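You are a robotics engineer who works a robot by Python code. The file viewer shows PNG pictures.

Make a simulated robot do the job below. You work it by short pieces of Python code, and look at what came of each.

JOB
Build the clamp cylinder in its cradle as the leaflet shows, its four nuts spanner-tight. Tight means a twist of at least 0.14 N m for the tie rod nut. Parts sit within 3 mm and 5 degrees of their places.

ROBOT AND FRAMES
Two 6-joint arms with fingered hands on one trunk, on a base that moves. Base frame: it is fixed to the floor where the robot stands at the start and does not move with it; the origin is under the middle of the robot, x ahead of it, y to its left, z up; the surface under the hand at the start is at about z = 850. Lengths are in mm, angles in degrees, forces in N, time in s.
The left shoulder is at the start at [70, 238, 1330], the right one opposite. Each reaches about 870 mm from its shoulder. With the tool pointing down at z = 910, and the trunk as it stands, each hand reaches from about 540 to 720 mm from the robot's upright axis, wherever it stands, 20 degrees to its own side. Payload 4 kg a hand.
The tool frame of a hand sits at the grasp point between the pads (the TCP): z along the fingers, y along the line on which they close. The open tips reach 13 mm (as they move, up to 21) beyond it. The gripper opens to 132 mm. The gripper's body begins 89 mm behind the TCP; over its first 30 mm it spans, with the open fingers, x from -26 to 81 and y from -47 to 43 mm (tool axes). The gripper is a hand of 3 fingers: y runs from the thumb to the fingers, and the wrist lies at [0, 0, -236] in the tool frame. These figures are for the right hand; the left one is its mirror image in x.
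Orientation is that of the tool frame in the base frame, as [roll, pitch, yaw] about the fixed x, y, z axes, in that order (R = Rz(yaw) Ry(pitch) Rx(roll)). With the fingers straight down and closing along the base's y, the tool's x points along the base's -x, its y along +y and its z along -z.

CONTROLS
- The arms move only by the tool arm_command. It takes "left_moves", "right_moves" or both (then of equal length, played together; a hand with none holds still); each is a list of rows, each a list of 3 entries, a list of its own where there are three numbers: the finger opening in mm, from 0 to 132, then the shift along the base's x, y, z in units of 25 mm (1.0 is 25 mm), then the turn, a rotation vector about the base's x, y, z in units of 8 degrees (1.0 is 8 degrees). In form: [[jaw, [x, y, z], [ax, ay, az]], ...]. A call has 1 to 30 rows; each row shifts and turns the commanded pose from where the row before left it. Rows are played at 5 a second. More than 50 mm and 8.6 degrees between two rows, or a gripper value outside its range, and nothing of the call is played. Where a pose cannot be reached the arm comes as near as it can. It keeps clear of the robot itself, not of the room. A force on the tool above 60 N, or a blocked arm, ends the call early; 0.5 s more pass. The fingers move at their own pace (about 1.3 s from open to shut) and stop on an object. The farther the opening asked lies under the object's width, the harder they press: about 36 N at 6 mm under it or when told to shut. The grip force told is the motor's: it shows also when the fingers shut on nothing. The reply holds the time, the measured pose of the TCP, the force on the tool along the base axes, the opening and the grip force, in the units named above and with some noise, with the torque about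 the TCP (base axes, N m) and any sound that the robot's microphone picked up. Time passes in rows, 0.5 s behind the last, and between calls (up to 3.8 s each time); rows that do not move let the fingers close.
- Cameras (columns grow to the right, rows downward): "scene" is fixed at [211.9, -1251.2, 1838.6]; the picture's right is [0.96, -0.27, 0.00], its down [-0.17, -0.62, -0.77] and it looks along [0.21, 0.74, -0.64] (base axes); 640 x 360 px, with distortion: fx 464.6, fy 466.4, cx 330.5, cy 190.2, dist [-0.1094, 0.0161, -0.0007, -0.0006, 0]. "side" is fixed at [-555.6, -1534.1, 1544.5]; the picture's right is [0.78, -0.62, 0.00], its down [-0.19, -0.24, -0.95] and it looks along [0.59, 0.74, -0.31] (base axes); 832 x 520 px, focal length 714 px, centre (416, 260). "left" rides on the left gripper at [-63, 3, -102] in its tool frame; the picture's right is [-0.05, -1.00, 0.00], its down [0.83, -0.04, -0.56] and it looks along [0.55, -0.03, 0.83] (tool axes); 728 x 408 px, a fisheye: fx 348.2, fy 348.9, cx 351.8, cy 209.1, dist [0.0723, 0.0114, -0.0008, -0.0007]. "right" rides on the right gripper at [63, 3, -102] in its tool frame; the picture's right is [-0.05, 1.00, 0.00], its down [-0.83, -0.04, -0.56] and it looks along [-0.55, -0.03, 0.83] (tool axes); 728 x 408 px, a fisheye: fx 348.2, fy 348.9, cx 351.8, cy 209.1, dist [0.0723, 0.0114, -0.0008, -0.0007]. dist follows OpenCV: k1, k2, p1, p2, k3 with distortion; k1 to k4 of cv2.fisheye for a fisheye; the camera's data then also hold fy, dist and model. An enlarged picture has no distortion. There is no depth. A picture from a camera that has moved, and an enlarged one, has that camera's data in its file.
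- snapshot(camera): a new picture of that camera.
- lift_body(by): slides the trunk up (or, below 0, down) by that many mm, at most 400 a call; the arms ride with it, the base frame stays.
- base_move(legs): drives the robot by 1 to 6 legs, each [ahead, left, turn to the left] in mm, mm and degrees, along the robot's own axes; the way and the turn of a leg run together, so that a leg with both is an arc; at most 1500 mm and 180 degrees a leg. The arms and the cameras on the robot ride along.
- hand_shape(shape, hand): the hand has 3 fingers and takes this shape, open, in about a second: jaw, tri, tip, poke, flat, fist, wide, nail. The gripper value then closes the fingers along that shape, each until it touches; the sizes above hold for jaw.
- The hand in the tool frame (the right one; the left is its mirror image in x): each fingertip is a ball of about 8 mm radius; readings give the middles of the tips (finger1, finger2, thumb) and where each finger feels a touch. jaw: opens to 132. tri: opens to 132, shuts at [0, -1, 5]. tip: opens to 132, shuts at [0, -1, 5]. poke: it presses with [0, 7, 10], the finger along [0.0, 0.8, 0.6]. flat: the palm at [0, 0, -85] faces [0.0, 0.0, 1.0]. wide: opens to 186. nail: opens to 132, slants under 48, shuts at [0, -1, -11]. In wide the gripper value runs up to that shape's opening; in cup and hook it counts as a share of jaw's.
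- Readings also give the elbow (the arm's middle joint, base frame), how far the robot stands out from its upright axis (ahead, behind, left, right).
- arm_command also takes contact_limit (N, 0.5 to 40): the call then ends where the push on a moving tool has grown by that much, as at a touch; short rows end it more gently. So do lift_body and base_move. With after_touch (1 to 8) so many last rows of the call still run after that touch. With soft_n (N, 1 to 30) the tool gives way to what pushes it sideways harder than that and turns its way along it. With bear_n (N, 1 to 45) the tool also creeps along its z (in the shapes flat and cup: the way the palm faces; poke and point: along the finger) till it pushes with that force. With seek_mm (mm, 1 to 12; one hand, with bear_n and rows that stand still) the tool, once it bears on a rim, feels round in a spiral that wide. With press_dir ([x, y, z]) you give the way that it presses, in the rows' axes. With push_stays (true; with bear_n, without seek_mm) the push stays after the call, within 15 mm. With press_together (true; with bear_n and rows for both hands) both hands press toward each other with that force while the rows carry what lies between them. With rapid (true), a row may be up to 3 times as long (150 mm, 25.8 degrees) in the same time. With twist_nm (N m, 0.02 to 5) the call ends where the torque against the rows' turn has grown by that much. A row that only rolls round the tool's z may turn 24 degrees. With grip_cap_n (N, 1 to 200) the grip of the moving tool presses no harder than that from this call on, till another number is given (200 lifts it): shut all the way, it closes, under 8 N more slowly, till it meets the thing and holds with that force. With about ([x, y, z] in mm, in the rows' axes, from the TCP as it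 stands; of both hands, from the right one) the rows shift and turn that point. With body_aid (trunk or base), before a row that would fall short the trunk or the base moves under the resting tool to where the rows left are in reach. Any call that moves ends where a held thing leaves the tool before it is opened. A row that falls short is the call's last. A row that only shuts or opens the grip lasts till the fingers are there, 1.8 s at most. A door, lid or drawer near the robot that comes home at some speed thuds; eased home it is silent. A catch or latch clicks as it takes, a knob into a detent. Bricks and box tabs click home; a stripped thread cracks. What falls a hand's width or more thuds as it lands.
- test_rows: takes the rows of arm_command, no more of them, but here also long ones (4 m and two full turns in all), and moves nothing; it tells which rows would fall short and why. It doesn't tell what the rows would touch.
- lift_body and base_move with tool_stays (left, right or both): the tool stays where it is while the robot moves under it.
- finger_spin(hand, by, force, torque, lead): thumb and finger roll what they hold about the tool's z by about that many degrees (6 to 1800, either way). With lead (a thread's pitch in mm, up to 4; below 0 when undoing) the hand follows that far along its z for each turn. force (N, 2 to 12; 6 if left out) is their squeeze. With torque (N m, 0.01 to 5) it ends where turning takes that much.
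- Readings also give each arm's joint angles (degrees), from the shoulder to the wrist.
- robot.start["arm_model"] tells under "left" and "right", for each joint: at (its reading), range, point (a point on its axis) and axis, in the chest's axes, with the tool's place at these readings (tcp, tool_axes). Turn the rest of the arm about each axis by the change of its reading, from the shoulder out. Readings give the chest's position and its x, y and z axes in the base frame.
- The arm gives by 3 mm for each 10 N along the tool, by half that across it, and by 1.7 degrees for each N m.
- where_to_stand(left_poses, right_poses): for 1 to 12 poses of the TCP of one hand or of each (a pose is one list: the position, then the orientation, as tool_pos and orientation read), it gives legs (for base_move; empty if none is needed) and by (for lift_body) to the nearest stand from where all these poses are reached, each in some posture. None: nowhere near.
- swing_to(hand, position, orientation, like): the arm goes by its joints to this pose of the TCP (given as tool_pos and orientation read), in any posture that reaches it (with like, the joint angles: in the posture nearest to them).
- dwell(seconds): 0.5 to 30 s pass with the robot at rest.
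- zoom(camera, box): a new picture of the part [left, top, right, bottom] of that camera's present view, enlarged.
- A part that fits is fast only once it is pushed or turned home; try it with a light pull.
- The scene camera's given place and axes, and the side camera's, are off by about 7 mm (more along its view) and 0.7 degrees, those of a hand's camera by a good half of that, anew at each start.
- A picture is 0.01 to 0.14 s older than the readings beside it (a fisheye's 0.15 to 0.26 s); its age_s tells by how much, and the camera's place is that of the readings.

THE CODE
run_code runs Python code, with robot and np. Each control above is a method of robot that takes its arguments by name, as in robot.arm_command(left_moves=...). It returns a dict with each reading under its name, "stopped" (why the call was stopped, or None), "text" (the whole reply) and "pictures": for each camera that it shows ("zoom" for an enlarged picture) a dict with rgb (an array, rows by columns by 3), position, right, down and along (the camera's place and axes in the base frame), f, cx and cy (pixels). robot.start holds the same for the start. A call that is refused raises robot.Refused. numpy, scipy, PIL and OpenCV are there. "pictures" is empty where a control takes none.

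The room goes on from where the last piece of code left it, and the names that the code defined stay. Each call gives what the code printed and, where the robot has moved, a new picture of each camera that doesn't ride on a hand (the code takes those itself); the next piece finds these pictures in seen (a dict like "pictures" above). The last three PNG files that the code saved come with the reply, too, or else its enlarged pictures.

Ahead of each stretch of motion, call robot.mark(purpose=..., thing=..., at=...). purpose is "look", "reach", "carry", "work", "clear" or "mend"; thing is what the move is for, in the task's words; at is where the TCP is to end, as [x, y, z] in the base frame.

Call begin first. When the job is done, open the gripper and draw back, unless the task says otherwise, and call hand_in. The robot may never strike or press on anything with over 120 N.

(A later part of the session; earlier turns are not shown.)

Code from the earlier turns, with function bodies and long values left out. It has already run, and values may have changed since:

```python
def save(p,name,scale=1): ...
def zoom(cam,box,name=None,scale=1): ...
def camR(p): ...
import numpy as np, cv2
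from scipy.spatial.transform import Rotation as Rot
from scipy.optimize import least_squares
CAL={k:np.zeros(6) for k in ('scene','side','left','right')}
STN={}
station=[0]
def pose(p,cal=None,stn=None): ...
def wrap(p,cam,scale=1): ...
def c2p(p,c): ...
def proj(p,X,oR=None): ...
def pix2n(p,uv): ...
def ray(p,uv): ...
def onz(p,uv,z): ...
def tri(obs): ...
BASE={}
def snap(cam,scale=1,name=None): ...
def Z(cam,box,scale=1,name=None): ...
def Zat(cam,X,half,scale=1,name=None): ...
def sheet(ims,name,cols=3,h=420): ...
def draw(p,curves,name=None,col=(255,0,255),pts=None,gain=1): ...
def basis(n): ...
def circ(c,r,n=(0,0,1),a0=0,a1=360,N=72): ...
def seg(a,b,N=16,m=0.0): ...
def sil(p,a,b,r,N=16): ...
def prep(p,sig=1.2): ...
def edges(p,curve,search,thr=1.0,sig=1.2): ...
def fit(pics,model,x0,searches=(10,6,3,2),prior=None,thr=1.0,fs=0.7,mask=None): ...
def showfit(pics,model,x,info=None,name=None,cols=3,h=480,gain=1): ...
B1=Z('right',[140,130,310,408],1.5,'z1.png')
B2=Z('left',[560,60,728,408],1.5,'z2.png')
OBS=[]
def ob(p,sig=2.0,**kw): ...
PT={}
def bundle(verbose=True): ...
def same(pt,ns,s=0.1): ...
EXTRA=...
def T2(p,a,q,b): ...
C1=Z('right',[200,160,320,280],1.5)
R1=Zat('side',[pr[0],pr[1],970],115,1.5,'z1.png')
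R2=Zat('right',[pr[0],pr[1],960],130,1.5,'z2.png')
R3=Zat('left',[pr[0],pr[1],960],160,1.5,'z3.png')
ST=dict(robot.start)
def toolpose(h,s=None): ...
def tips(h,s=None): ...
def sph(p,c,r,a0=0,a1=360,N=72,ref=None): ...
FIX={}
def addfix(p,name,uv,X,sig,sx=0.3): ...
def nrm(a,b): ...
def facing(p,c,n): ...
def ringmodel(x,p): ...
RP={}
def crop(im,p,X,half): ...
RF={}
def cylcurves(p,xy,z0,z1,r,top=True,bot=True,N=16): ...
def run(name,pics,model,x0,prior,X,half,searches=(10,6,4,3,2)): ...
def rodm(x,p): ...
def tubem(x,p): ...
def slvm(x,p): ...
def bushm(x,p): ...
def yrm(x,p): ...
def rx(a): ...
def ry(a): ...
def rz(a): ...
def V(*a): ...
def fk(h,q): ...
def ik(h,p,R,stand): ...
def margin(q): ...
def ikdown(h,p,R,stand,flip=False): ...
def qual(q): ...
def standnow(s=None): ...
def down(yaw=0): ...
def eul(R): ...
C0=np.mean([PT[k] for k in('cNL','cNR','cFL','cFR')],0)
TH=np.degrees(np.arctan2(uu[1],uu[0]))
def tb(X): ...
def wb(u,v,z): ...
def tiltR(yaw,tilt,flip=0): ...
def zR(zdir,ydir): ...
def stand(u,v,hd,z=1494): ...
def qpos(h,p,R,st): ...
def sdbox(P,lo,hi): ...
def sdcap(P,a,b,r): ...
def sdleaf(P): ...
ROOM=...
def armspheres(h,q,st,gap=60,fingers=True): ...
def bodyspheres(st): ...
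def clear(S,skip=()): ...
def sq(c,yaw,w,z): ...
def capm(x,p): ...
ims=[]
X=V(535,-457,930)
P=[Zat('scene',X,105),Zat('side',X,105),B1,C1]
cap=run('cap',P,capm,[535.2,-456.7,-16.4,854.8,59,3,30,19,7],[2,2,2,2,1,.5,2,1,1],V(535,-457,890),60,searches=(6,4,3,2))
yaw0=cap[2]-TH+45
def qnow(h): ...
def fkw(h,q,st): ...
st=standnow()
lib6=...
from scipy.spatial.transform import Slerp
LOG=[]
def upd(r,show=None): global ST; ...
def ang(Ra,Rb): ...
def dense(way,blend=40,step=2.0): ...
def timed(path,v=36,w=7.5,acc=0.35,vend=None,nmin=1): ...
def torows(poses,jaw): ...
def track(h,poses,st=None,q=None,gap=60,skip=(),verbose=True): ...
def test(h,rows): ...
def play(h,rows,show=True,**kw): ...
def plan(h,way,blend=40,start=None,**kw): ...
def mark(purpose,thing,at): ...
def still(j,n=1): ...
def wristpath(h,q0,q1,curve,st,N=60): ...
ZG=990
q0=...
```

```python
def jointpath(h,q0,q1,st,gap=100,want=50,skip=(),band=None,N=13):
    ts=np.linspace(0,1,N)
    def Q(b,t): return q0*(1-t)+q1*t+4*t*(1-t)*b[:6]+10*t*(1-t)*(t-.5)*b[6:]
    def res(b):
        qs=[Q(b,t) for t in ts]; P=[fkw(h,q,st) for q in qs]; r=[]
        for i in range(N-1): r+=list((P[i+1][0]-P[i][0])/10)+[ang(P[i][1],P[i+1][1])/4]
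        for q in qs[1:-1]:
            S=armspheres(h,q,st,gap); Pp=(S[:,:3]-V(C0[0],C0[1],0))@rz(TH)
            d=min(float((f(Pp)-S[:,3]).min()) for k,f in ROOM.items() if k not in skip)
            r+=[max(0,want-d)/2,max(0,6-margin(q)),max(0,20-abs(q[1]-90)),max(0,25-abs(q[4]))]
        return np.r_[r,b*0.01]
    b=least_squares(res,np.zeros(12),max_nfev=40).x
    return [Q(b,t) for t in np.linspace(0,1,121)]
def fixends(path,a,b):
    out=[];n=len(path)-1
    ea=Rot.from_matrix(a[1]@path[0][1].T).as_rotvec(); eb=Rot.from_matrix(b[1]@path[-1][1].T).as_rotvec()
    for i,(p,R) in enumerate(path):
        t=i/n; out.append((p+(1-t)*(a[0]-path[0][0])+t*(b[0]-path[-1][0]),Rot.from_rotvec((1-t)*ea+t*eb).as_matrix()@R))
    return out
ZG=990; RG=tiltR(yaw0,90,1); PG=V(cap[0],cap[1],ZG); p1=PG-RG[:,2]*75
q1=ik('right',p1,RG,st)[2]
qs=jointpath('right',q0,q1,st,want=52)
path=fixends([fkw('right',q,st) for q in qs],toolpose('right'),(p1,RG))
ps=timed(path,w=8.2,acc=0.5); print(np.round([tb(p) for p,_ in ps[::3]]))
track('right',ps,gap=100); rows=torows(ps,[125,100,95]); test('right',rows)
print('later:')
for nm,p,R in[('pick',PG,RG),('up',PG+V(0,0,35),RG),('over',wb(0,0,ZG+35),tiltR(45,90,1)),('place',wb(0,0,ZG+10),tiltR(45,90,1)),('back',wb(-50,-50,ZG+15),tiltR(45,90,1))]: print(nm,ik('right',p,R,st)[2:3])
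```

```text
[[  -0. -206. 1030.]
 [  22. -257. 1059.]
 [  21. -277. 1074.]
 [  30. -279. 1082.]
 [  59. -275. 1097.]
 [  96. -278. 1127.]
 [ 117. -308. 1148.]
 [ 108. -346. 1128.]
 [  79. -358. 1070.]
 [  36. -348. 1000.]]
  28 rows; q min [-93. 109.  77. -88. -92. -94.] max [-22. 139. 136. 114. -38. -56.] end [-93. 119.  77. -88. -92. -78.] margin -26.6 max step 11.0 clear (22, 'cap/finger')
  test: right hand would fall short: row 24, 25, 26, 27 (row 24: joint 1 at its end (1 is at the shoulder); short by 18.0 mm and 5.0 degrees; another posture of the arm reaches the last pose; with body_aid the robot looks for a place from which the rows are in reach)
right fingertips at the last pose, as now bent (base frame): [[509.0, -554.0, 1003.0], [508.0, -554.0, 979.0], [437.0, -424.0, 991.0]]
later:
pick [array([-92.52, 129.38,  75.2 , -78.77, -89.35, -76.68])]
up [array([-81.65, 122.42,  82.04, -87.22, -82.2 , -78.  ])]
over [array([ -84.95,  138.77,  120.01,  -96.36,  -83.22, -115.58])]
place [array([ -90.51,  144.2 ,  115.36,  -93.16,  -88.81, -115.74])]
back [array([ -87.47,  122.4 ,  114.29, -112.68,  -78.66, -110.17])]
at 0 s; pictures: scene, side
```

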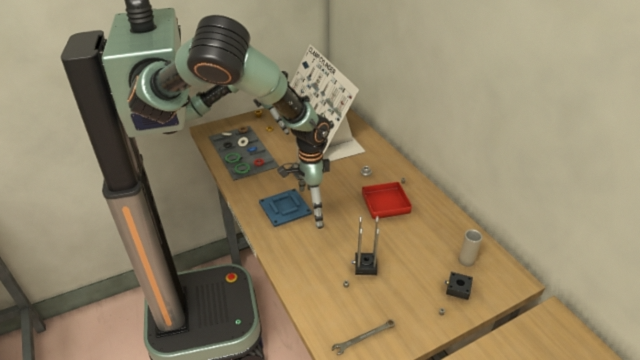

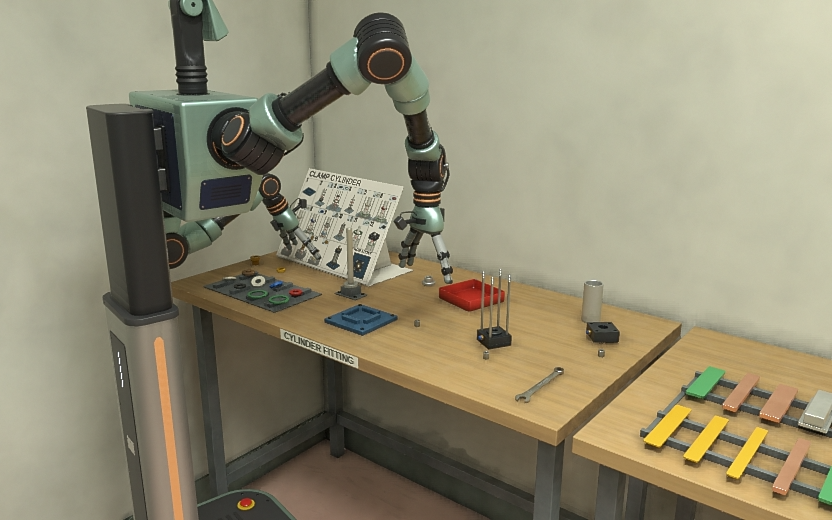

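```python
q0=qnow('right')
for zt in(1380,1410,1440,1494):
  for tilt in(90,80,70):
    for ZG in(950,985):
        s_=(st[0],st[1],st[2],zt); RG=tiltR(yaw0,tilt,1); PG=V(cap[0],cap[1],ZG); RP_=tiltR(45,tilt,1); hz=rz(TH+yaw0)@V(1,0,0)
        Q=[ikdown('right',p,R,s_) for p,R in[(PG-hz*70,RG),(PG,RG),(PG+V(0,0,35),RG),(wb(0,0,ZG+35),RP_),(wb(0,0,ZG+10),RP_),(wb(-50,-50,ZG+15),RP_)]]
        if any(q is None for q in Q): continue
        Q=np.array(Q); Q[:,3]%=360
        if Q[:,3].max()>161 or Q[:,2].min()<28: continue
        sw=[q0*(1-t)+Q[0]*t for t in np.linspace(0,1,15)]
        print(zt,tilt,ZG,np.round(Q[0]),np.round(Q[1]),np.round(Q[4]),min(clear(armspheres('right',q,s_,132)) for q in sw))
```

```text
1380 70 950 [-23.  56.  75. 157. -40. -24.] [ -9.  47.  72. 134. -39.  -9.] [-33.  30. 113.  99. -45.   3.] (24, 'cap/finger')
1410 90 950 [ -1.  39.  39. 158. -72. -41.] [  8.  34.  36. 150. -68. -39.] [-25.  20.  89. 126. -62. -30.] (34, 'table/cam')
1410 80 950 [-11.  44.  56. 156. -56. -34.] [ -1.  39.  54. 144. -53. -28.] [-29.  24.  99. 115. -53. -19.] (53, 'cap/finger')
1410 70 950 [-17.  50.  67. 150. -45. -23.] [ -5.  43.  65. 132. -43. -13.] [-31.  26. 107.  99. -48.  -2.] (47, 'cap/finger')
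1410 70 985 [-23.  57.  76. 159. -40. -24.] [-10.  48.  73. 135. -39.  -8.] [-33.  31. 114.  99. -44.   4.] (40, 'cap/finger')
1440 90 985 [ -3.  39.  42. 159. -70. -40.] [  6.  35.  39. 151. -66. -38.] [-26.  21.  90. 126. -61. -30.] (55, 'cap/finger')
1440 80 950 [ -4.  40.  44. 151. -63. -36.] [  5.  35.  42. 142. -59. -33.] [-26.  21.  91. 115. -56. -23.] (53, 'cap/finger')
1440 80 985 [-12.  45.  58. 157. -56. -33.] [ -2.  39.  56. 145. -52. -27.] [-29.  24. 100. 115. -52. -18.] (53, 'cap/finger')
1440 70 950 [-11.  45.  59. 145. -49. -25.] [ -1.  39.  56. 131. -47. -18.] [-29.  23. 101. 100. -50.  -8.] (51, 'cap/finger')
1440 70 985 [-18.  51.  69. 151. -44. -23.] [ -6.  43.  66. 132. -42. -12.] [-31.  27. 108.  99. -47.  -1.] (51, 'cap/finger')
1494 80 985 [  2.  37.  34. 148. -68. -39.] [ 11.  33.  30. 140. -64. -37.] [-24.  19.  87. 115. -58. -26.] (53, 'cap/finger')
1494 70 950 [  1.  37.  37. 138. -60. -33.] [ 11.  33.  32. 130. -57. -31.] [-24.  18.  88. 102. -54. -18.] (51, 'cap/finger')
1494 70 985 [ -8.  42.  53. 142. -52. -27.] [  2.  36.  50. 130. -50. -22.] [-27.  21.  97. 100. -51. -11.] (51, 'cap/finger')
at 0 s; pictures: none, as the robot has not moved
```

```python
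ZG=990; TILT=76; RG=tiltR(yaw0,TILT,1); PG=V(cap[0],cap[1],ZG); hz=rz(TH+yaw0)@V(1,0,0)
s_=(st[0],st[1],st[2],1492); pre=PG-hz*80+V(0,0,8); q1=ikdown('right',pre,RG,s_); print(q1,ikdown('right',PG,RG,s_))
for t in np.linspace(0,1,9):
    q=q0*(1-t)+q1*t; print(np.round(tb(fkw('right',q,s_)[0])),clear(armspheres('right',q,s_,132)))
mark('reach','base cap with tie rods',pre)
upd(robot.lift_body(by=163),['left','right']); print(ST['chest position'],ST['trunk travel left (down, up)'])
```

```text
[ -7.85  42.02  49.54 150.02 -58.11 -33.41] [  4.82  35.2   43.33 137.67 -55.74 -29.8 ]
[  -0. -203. 1196.] (192, 'cap/finger')
[  35. -245. 1208.] (180, 'cap/finger')
[  55. -289. 1214.] (172, 'cap/finger')
[  61. -333. 1210.] (161, 'cap/finger')
[  56. -369. 1191.] (145, 'cap/finger')
[  46. -392. 1158.] (123, 'cap/finger')
[  35. -399. 1112.] (96, 'cap/finger')
[  27. -384. 1057.] (70, 'cap/finger')
[  25. -347.  999.] (60, 'cap/finger')
t=2.5 left tb=[ 157.83  372.59 1089.  ] pos=[438.4, 236.8, 1089.0] ori=[179.9, 28.4, -179.9] F=[-0.3, -0.2, 0.6] T=[0.02, -0.02, 0.05] gap=131.9 grip=0.2 q=[-12.  -0. 131.  -0. -90.  90.]
t=2.5 right tb=[   1.   -206.77 1193.7 ] pos=[411.3, -362.8, 1193.7] ori=[179.9, -0.2, 180.0] F=[0.1, 0.4, 0.4] T=[0.03, 0.02, 0.02] gap=131.9 grip=0.0 q=[-34. 138. 121. 114. -38. -56.]
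[2.7, 0.0, 1493.2] [-938.0, 2.0]
at 3 s; pictures: scene, side
```

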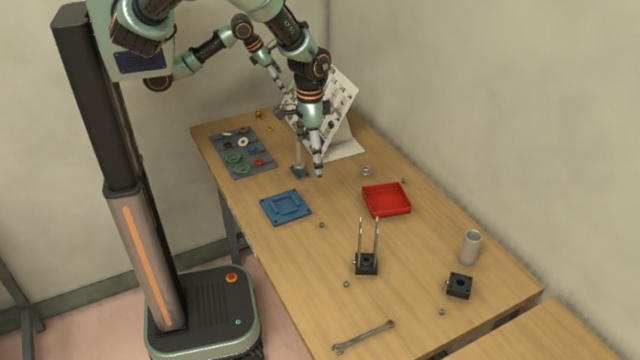

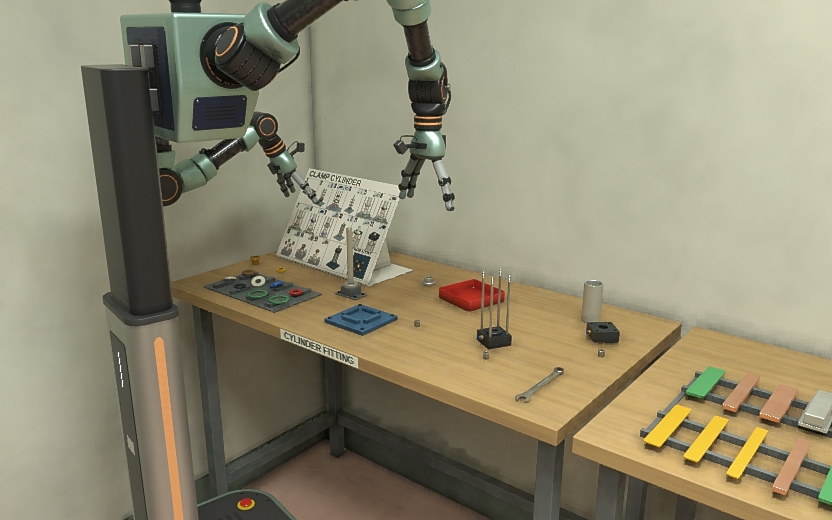

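```python
Z('side',[272,205,352,275],1.5,'z1.png')
a1=snap('left',1.5,'z2.png'); a2=snap('right',1.5,'z3.png')
```

```text
at 3 s; pictures: z1.png, z2.png, z3.png
```

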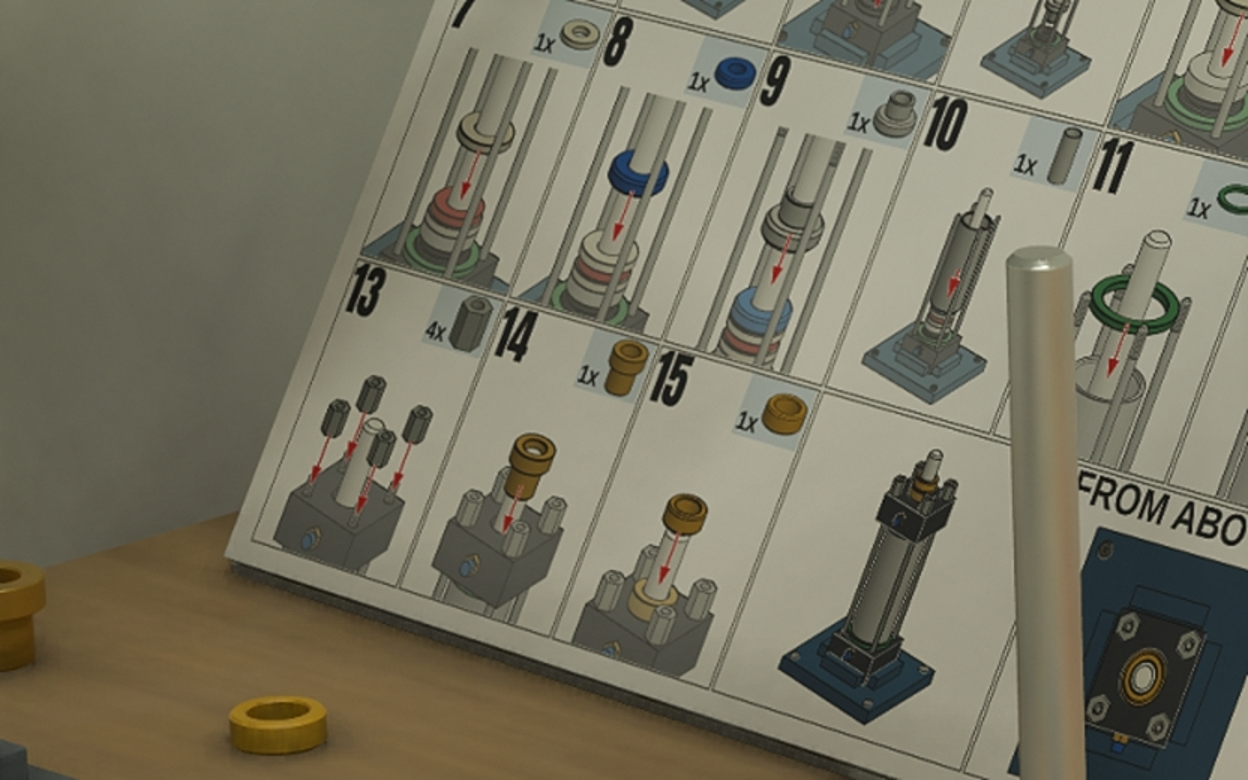

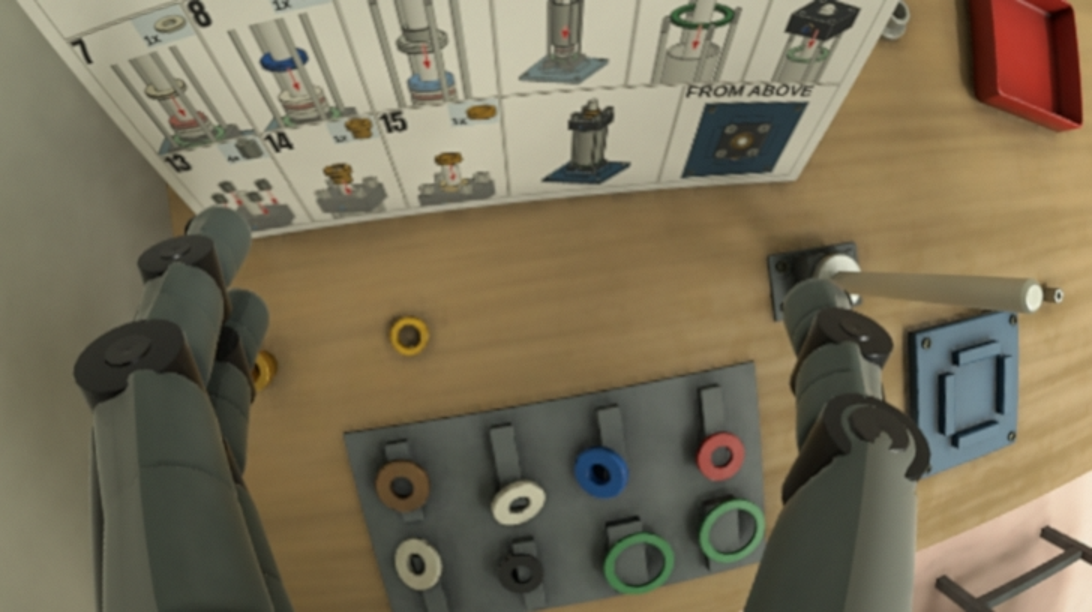

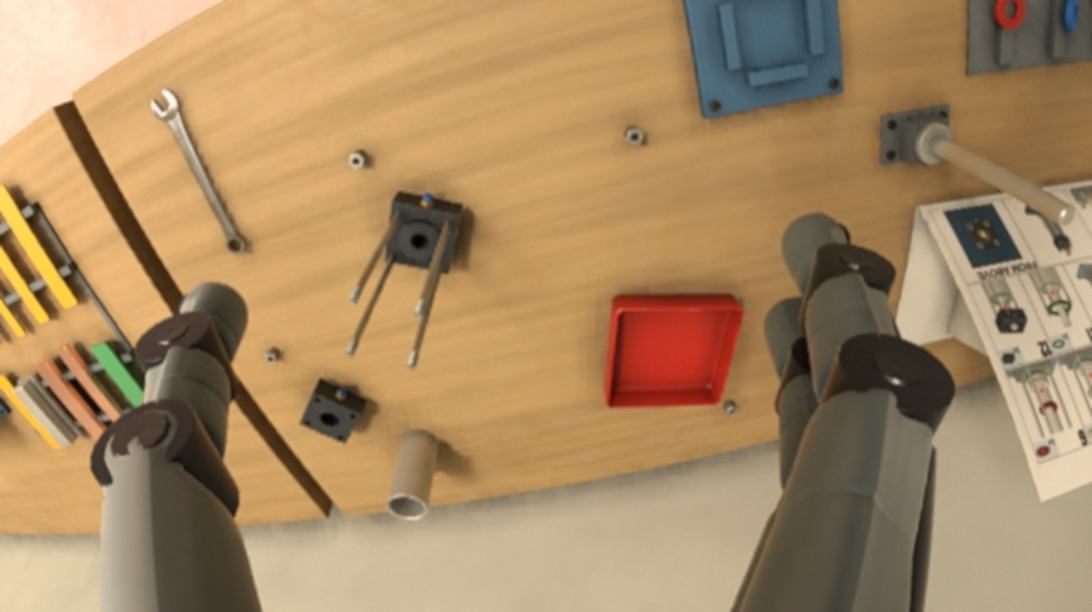

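```python
lib7=r'''
def lmfit(p,X,radii,n=(0,0,1),s0=2.5):
    "centre of concentric circles near X in picture p; s0 = search in mm"
    o,_=pose(p); ppm=np.linalg.norm(proj(p,circ(X,1,n,N=13))-proj(p,X),axis=1).mean(); e1,e2,_=basis(n)
    m=lambda x,p:[circ(X+x[0]*e1+x[1]*e2,r*x[2],n,N=40) for r in radii]
    # coarse search on the edge strength
    g=prep(p); G=np.sqrt((cv2.Sobel(g,-1,1,0)**2+cv2.Sobel(g,-1,0,1)**2).sum(2)); G=cv2.GaussianBlur(np.minimum(G,np.percentile(G,99)),(0,0),1.5); best=(-1,0,0)
    for a in np.arange(-s0,s0+.01,.25):
        for b in np.arange(-s0,s0+.01,.25):
            uv=(proj(p,np.concatenate(m([a,b,1],p)))-.5).astype(np.float32); best=max(best,(float(cv2.remap(G,uv[:,:1].copy(),uv[:,1:].copy(),cv2.INTER_LINEAR).mean()),a,b))
    x,inf=fit([p],m,[best[1],best[2],1],searches=(max(3,.5*ppm),3,2),prior=[2,2,0.01])
    return X+x[0]*e1+x[1]*e2,inf,m(x,p),ppm
LM={'cNL':[4.2,2.0],'cNR':[4.2,2.0],'cFL':[4.2,2.0],'cFR':[4.2,2.0]}
def observe(cam,names,add=True,s0=2.5,name=None):
    ims=[]
    for k in names:
        X=PT[k]; rad=LM[k]; half=max(rad)*1.5+6
        try: p=Zat(cam,X,half)
        except Exception as e: print(k,'refused'); continue
        Y,inf,cv,ppm=lmfit(p,X,rad,s0=s0); print(f'  {cam} {k} off',Y[:2]-X[:2],'med',round(inf['med'],2),'ppm',round(ppm,1))
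        ims.append(crop(draw(p,cv,gain=1.3),p,X,half))
        if add and inf['med']<1.0: OBS.append((p,k,proj(p,Y)[0],max(1.0,0.12*ppm)))
    if name: sheet(ims,name,6,230)
    return ims
'''
exec(lib7); open('lib.py','a').write(lib7)
for k in('nA','nB','nC','nD'): LM[k]=[2.9]
LM.update(yr=[13,8.3],red=[17.8,8.1],brown=[8.3],spig=[19.3,7.1],tube=[23.4,19.9],kNL=[3.6],kNR=[3.6],kFL=[3.6],kFR=[3.6],g1=[26.45,19.55],g2=[26.45,19.55],blk=[16.8,7.3],slv=[11.9,8.2],bush=[14.8,8.1])
for k in('g1','g2','blk'): PT[k]=RF[k][:3].copy()
ims=observe('right',['cFR','cFL','cNR','nA','nB','nC','nD','spig','tube','kNL','kFR','red'],add=False)
ims+=observe('left',['cFR','cFL','cNR','nA','yr','red','brown','g1','g2','blk'],add=False)
sheet(ims,'z1.png',6,230)
Sc=BASE['scene']
for uv in[(30,320),(40,332),(25,360),(22,305)]: print('rack',tb(onz(Sc,uv,20)))
for uv in[(940,580),(1045,531),(985,612)]: print('frame',tb(onz(a1,uv,20)))
Z('left',[150,0,400,160],1.5,'z2.png'); Z('scene',[0,220,200,360],2,'z3.png')
```

```text
right cFR off [ 1.41 -0.32] med 0.67 ppm 7.2
  right cFL off [1.67 1.55] med 0.83 ppm 7.8
cNR refused
  right nA off [ 2.23 -0.06] med 0.43 ppm 6.7
  right nB off [ 2.24 -0.02] med 0.22 ppm 6.5
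  right nC off [2.41 0.69] med 0.29 ppm 4.6
  right nD off [2.71 1.12] med 0.37 ppm 4.0
  right spig off [2.08 1.01] med 0.66 ppm 5.8
  right tube off [2.79 0.53] med 0.57 ppm 4.0
  right kNL off [2.39 0.24] med 0.12 ppm 4.2
  right kFR off [2.24 0.39] med 0.19 ppm 4.1
  right red off [1.04 1.76] med 0.6 ppm 9.5
  left cFR off [ 0.04 -0.16] med 0.68 ppm 7.5
  left cFL off [-0.04 -1.21] med 0.84 ppm 7.5
  left cNR off [ 0.32 -0.  ] med 0.54 ppm 7.2
  left nA off [0.35 0.2 ] med 0.35 ppm 7.5
  left yr off [ 0.79 -1.08] med 0.33 ppm 7.7
  left red off [ 0.43 -1.23] med 0.47 ppm 7.5
  left brown off [ 0.27 -0.07] med 0.2 ppm 7.7
  left g1 off [ 0.33 -0.66] med 0.47 ppm 7.3
  left g2 off [ 0.45 -0.6 ] med 0.45 ppm 6.9
  left blk off [ 0.23 -0.52] med 0.7 ppm 7.3
rack [-1079.78   705.94    20.  ]
rack [-1037.3    612.31    20.  ]
rack [-1110.29   484.87    20.  ]
rack [-1114.86   819.61    20.  ]
frame [-1035.97  -821.49    20.  ]
frame [-1041.8 -1350.8    20. ]
frame [-1283.61 -1076.86    20.  ]
at 3 s; pictures: z1.png, z2.png, z3.png
```

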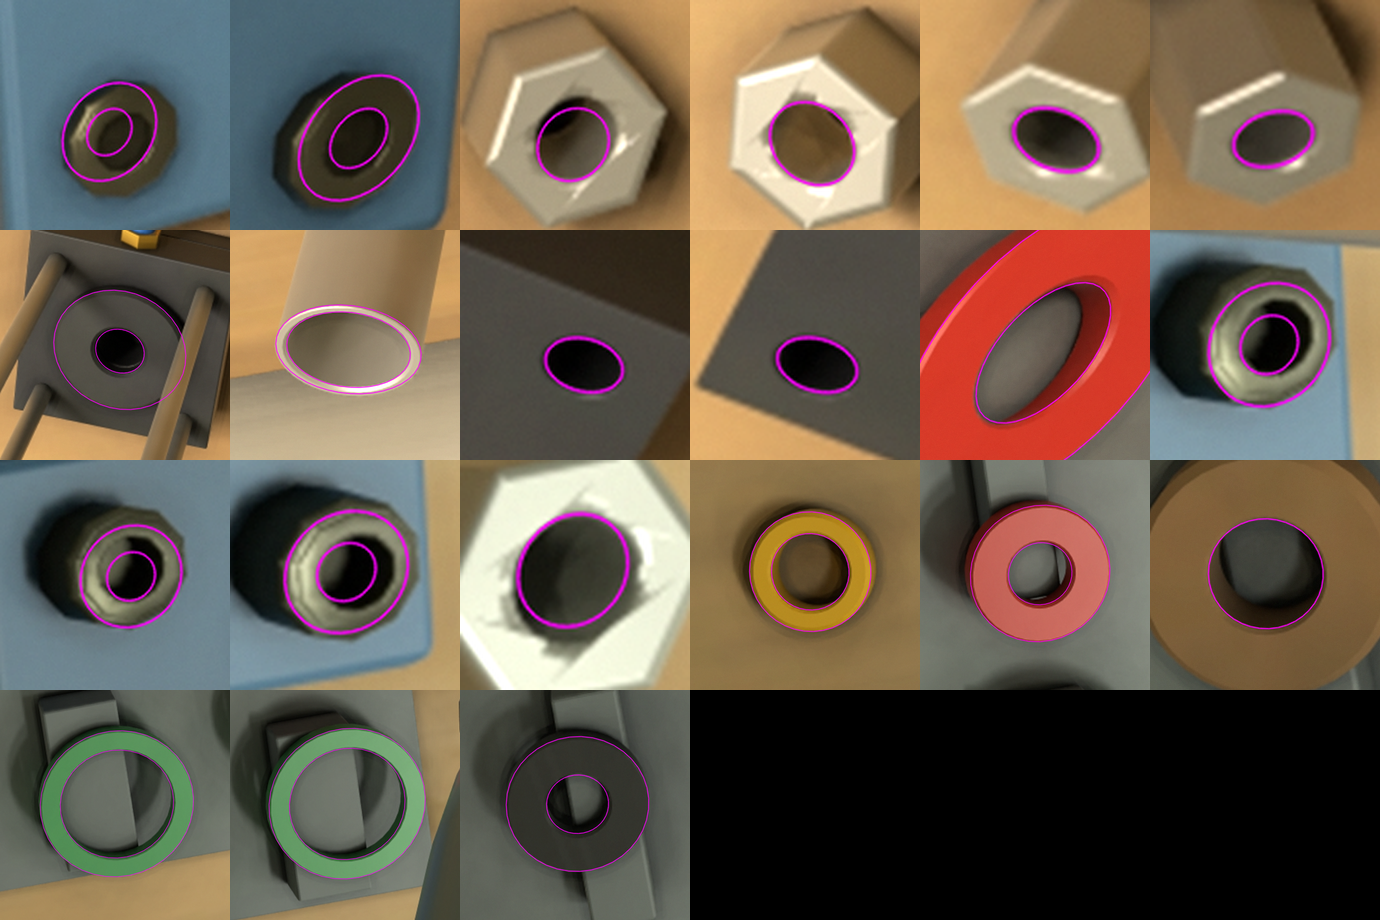

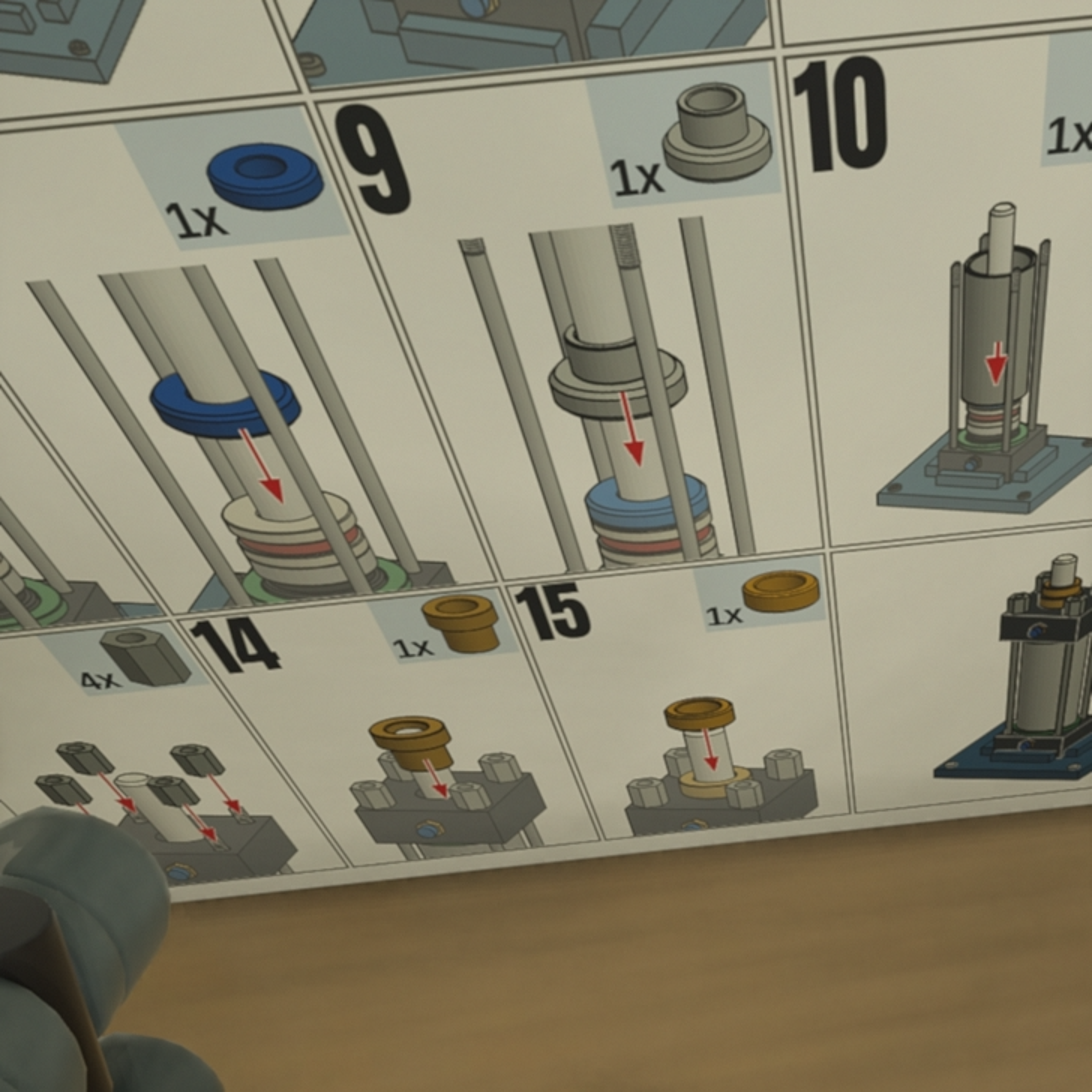

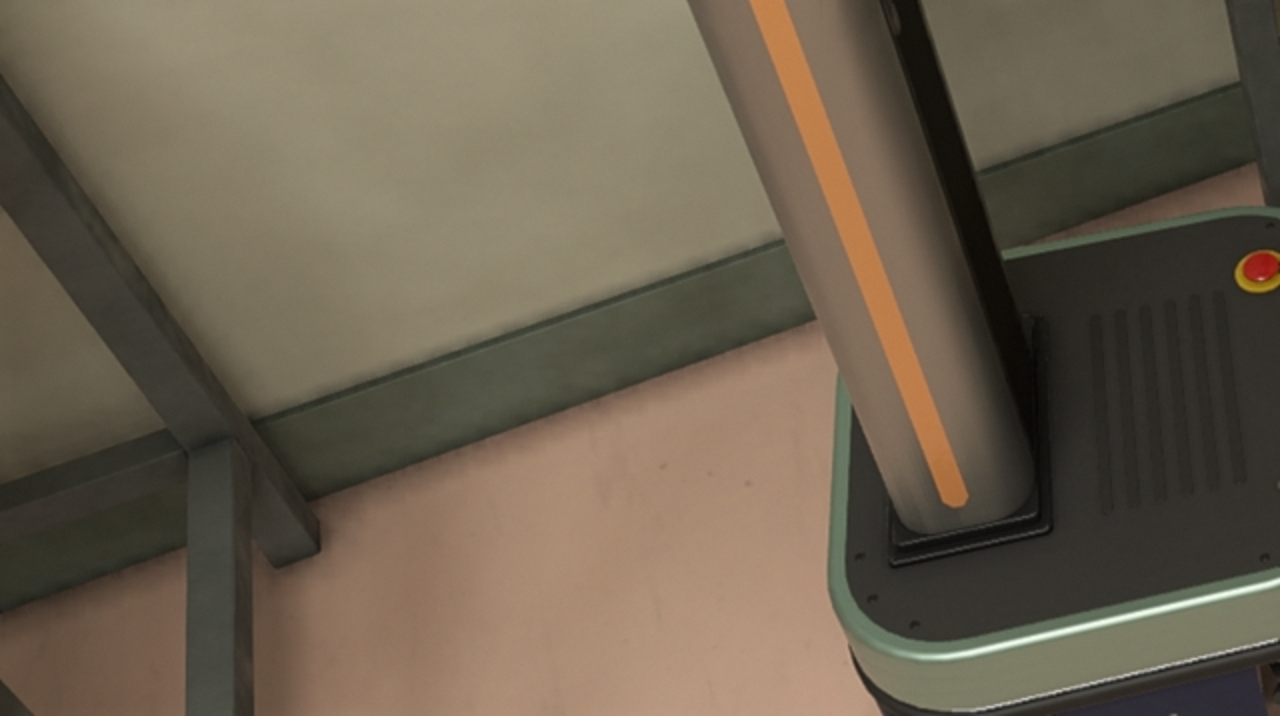

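```python
ROOM['bench3']=lambda P:sdbox(P,(-1700,-1500,0),(-1000,690,1100))
def camrel(h,p,s):
    o,R=toolpose(h,s); return R.T@(p['o0']-o),Rot.from_matrix(R.T@p['R0'].T).as_euler('xyz',degrees=True)
print(camrel('right',B1,robot.start),camrel('right',a2,ST)); print(camrel('left',B2,robot.start),camrel('left',a1,ST))
observe('right',['cFL','nA','nB','nC','nD','spig','tube','kNL','kFR','kNR','kFL','red'])
observe('left',['cFR','cFL','cNR','nA','yr','red','brown','g1','g2','blk'])
RW=[]
for k in('g1','g2','blk'):
    for p in RP[k]: OBS.append((p,k,proj(p,lmfit(p,PT[k],LM[k],s0=1)[0])[0],1.0))
lib8=r'''
def bundle(verbose=True,show=None):
    from scipy.sparse import lil_matrix
    cnt={}
    for o in OBS: cnt[o[1]]=cnt.get(o[1],0)+1
    names=sorted(n for n in cnt if cnt[n]>1); ob_=[o for o in OBS if cnt[o[1]]>1]
    for n in names:
        if n not in PT: PT[n]=tri([(o[0],o[2]) for o in ob_ if o[1]==n])[0]
    cams=list(CAL); sts=sorted({(o[0]['cam'],o[0]['st']) for o in ob_ if o[0]['cam'] in('left','right')})
    x0=np.concatenate([CAL[c] for c in cams]+[STN.get(s,np.zeros(6)) for s in sts]+[PT[n] for n in names])
    sg={'scene':[6,6,10,.5,.5,.5],'side':[6,6,10,.5,.5,.5],'left':[4,4,5,.4,.4,.4],'right':[4,4,5,.4,.4,.4]}
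    groups={}
    for o in ob_: groups.setdefault((o[0]['cam'],o[0]['st'] if o[0]['cam'] in('left','right') else 0,o[1] in FIX),[]).append(o)
    G=[(k,g[0][0],[o[1] for o in g],np.array([pix2n(o[0],o[2])[0] for o in g]),np.array([o[0]['f']/o[3] for o in g])) for k,g in groups.items()]
    def un(x):
        cal={c:x[6*i:6*i+6] for i,c in enumerate(cams)}; k=24
        stn={s:x[k+6*i:k+6*i+6] for i,s in enumerate(sts)}; k+=6*len(sts)
        return cal,stn,{n:x[k+3*i:k+3*i+3] for i,n in enumerate(names)}
    def res(x):
        cal,stn,pt=un(x); r=[]
        for k,p,ns,nn,w in G:
            o,R=pose(p,cal,{} if k[2] else stn); c=(np.array([pt[n] for n in ns])-o)@R.T
            r.append(((c[:,:2]/c[:,2:]-nn)*w[:,None]).ravel())
        for c in cams: r.append(cal[c]/sg[c])
        for s in sts: r.append(stn[s]/SSIG)
        for f in EXTRA: r.append(np.atleast_1d(f(pt)))
        return np.concatenate(r)
    sol=least_squares(res,x0,loss='soft_l1',f_scale=2.0,max_nfev=30)
    cal,stn,pt=un(sol.x); CAL.update({k:v.copy() for k,v in cal.items()}); STN.update({k:v.copy() for k,v in stn.items()}); PT.update({k:v.copy() for k,v in pt.items()})
    C=np.sqrt(np.diag(np.linalg.inv(sol.jac.T@sol.jac))); cs,_,ps=un(C)
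    if verbose:
        for c in cams: print(c,CAL[c],'+-',cs[c])
        for s in sts: print(s,STN[s])
        for n in (show or []): print(n,PT[n],'+-',ps[n],[round(float(np.linalg.norm(proj(o[0],PT[n])[0]-o[2])/o[3]),1) for o in ob_ if o[1]==n])
SSIG=np.array([.5,.5,.5,.1,.1,.1])
'''
exec(lib8); open('lib.py','a').write(lib8)
EXTRA[-1]=lambda pt:(pt['cNR'][2]-13.6-850)/8
bundle(show=['cNL','cFR','spig','nA','nB','nD','red','g2','blk','yr'])
```

```text
(array([  62.48,    2.18, -101.89]), array([-33.71,  -0.13,  92.96])) (array([  62.35,    2.68, -100.58]), array([-33.76,   0.02,  92.94]))
(array([ -62.89,    4.78, -101.13]), array([-33.76,   0.02, -92.97])) (array([ -64.7 ,    2.66, -101.77]), array([-33.62,   0.04, -92.9 ]))
  right cFL off [1.63 1.56] med 0.72 ppm 7.8
  right nA off [ 2.27 -0.09] med 0.64 ppm 6.7
  right nB off [ 1.78 -0.41] med 0.56 ppm 6.5
  right nC off [2.42 0.71] med 0.24 ppm 4.6
  right nD off [2.71 1.09] med 0.41 ppm 4.0
  right spig off [2.07 1.01] med 0.67 ppm 5.8
  right tube off [2.79 0.52] med 0.52 ppm 4.0
  right kNL off [2.39 0.23] med 0.11 ppm 4.2
  right kFR off [2.25 0.4 ] med 0.17 ppm 4.1
  right kNR off [2.39 0.27] med 0.21 ppm 4.3
  right kFL off [2.31 0.36] med 0.17 ppm 4.0
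  right red off [1.04 1.76] med 0.53 ppm 9.5
  left cFR off [ 0.02 -0.17] med 0.73 ppm 7.5
  left cFL off [-0.14 -1.12] med 0.75 ppm 7.5
  left cNR off [-0.15 -0.43] med 0.66 ppm 7.2
  left nA off [0.36 0.15] med 0.27 ppm 7.5
  left yr off [ 0.79 -1.09] med 0.3 ppm 7.7
  left red off [ 0.43 -1.23] med 0.46 ppm 7.5
  left brown off [ 0.26 -0.07] med 0.15 ppm 7.7
  left g1 off [ 0.33 -0.66] med 0.47 ppm 7.3
  left g2 off [ 0.45 -0.6 ] med 0.43 ppm 6.9
  left blk off [ 0.22 -0.51] med 0.66 ppm 7.3
scene [-0.69 -2.14 -3.32  0.   -0.17 -0.42] +- [2.6  2.44 2.93 0.1  0.1  0.12]
side [-1.18 -0.58  3.49  0.05  0.   -0.12] +- [3.08 3.17 3.34 0.11 0.1  0.08]
left [ 1.9  -0.87 -2.74 -0.03  0.4  -0.21] +- [0.63 0.59 0.71 0.16 0.12 0.11]
right [ 7.35 -3.26 -0.58  0.06 -0.17 -0.03] +- [0.61 0.55 0.7  0.14 0.12 0.11]
('left', 0) [ 0.19 -0.14 -0.12  0.    0.04 -0.02]
('left', 1) [-0.34  0.1   0.06 -0.   -0.04 -0.  ]
('right', 0) [-0.13  0.42 -0.08 -0.04  0.02  0.02]
('right', 1) [-0.03 -0.52  0.15  0.04 -0.06 -0.01]
cNL [ 300.38 -120.53  869.54] +- [0.73 0.81 0.88] [0.2, 0.5, 0.3, 0.6]
cFR [ 431.23 -203.53  869.49] +- [0.68 0.7  0.88] [0.9, 0.2, 1.1, 0.2]
spig [ 535.4  -457.15  885.9 ] +- [1.01 0.85 1.11] [0.7, 1.3, 1.3, 0.3]
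nA [ 458.02 -270.62  868.53] +- [0.73 0.64 0.96] [1.4, 0.4, 0.3]
nB [ 463.38 -506.4   868.56] +- [0.99 0.91 0.96] [0.7, 0.8, 1.6, 0.6]
nD [ 777.75 -135.32  868.14] +- [1.82 1.22 1.95] [0.5, 0.1]
red [320.72  82.08 873.21] +- [0.65 0.62 0.96] [0.5, 0.5, 0.4, 0.4, 0.3]
g2 [259.41  62.86 872.4 ] +- [0.71 0.64 0.92] [0.2, 0.3, 0.0]
blk [224.62 221.22 872.31] +- [0.84 0.73 1.  ] [0.2, 0.2, 0.1]
yr [396.66 305.69 863.59] +- [0.75 0.81 1.3 ] [0.3, 0.6, 1.1, 0.3]
at 3 s; pictures: 137_zoom.png, 138_zoom.png, 139_zoom.png
```

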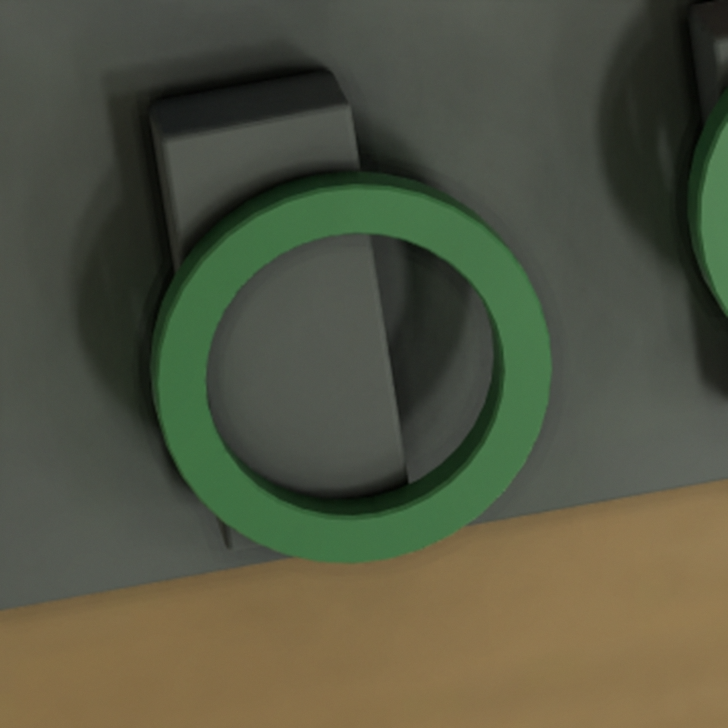

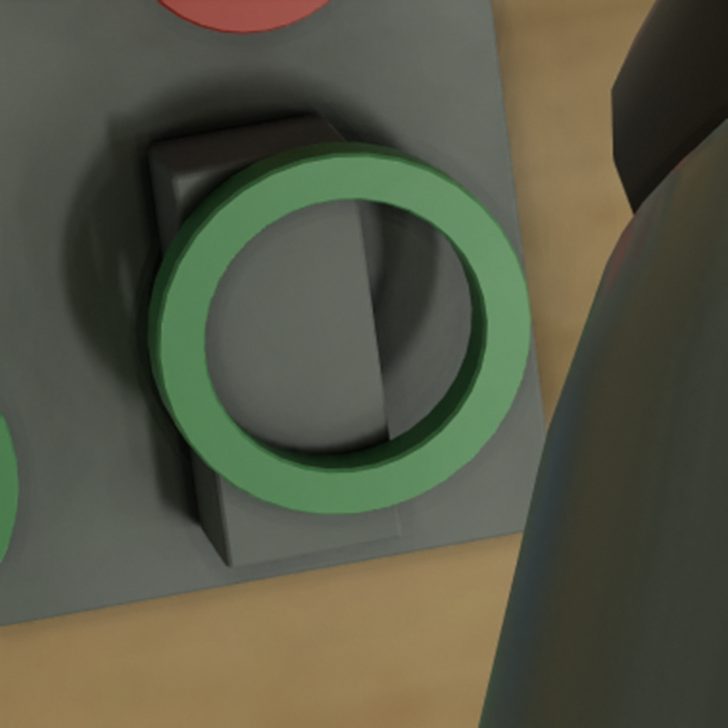

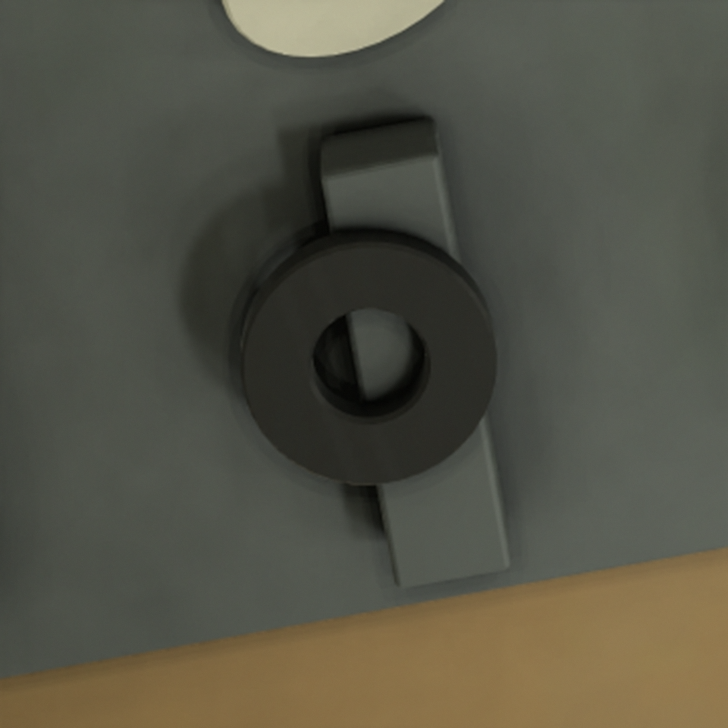

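```python
print(a1['o0'],B2['o0'],a2['o0'],B1['o0'])
for k in RF: RP[k].append(Zat('left',RF[k][:3],42))
sheet([RP[k][-1] for k in('w1','w2','blue','red')],'z1.png',2,520)
RODP=[R1,R2,R3,Zat('left',V(450,11,1040),25),Zat('right',V(450,11,1040),25),Zat('scene',V(450,11,960),105)]
sheet(RODP[3:],'z2.png',3,400)
r=upd(robot.swing_to(hand='right',position=[float(a) for a in pre],orientation=eul(RG),like=[float(a) for a in np.insert(q1,2,0)]),['right'])
print(pre,eul(RG),ST['chest position'])
a2=snap('right',1.5,'z3.png')
```

```text
[ 446.9  239.3 1209.3] [ 445.2  241.3 1047. ] [ 349.3 -360.3 1294.5] [ 347.6 -359.9 1132.2]
t=7.5 right tb=[  24.04 -347.55  998.5 ] pos=[464.4, -495.2, 998.5] ori=[-179.4, -75.9, 27.7] F=[-0.1, 0.3, 0.1] T=[0.0, -0.01, 0.03] gap=131.9 grip=0.1 q=[ -9.  42.  51. 151. -57. -33.]
[ 464.98 -494.38  998.  ] [-179.99999999999994, -76.0, 28.32393336656642] [1.2, -1.2, 1492.4]
at 8 s; pictures: scene, side, z1.png, z2.png, z3.png
```

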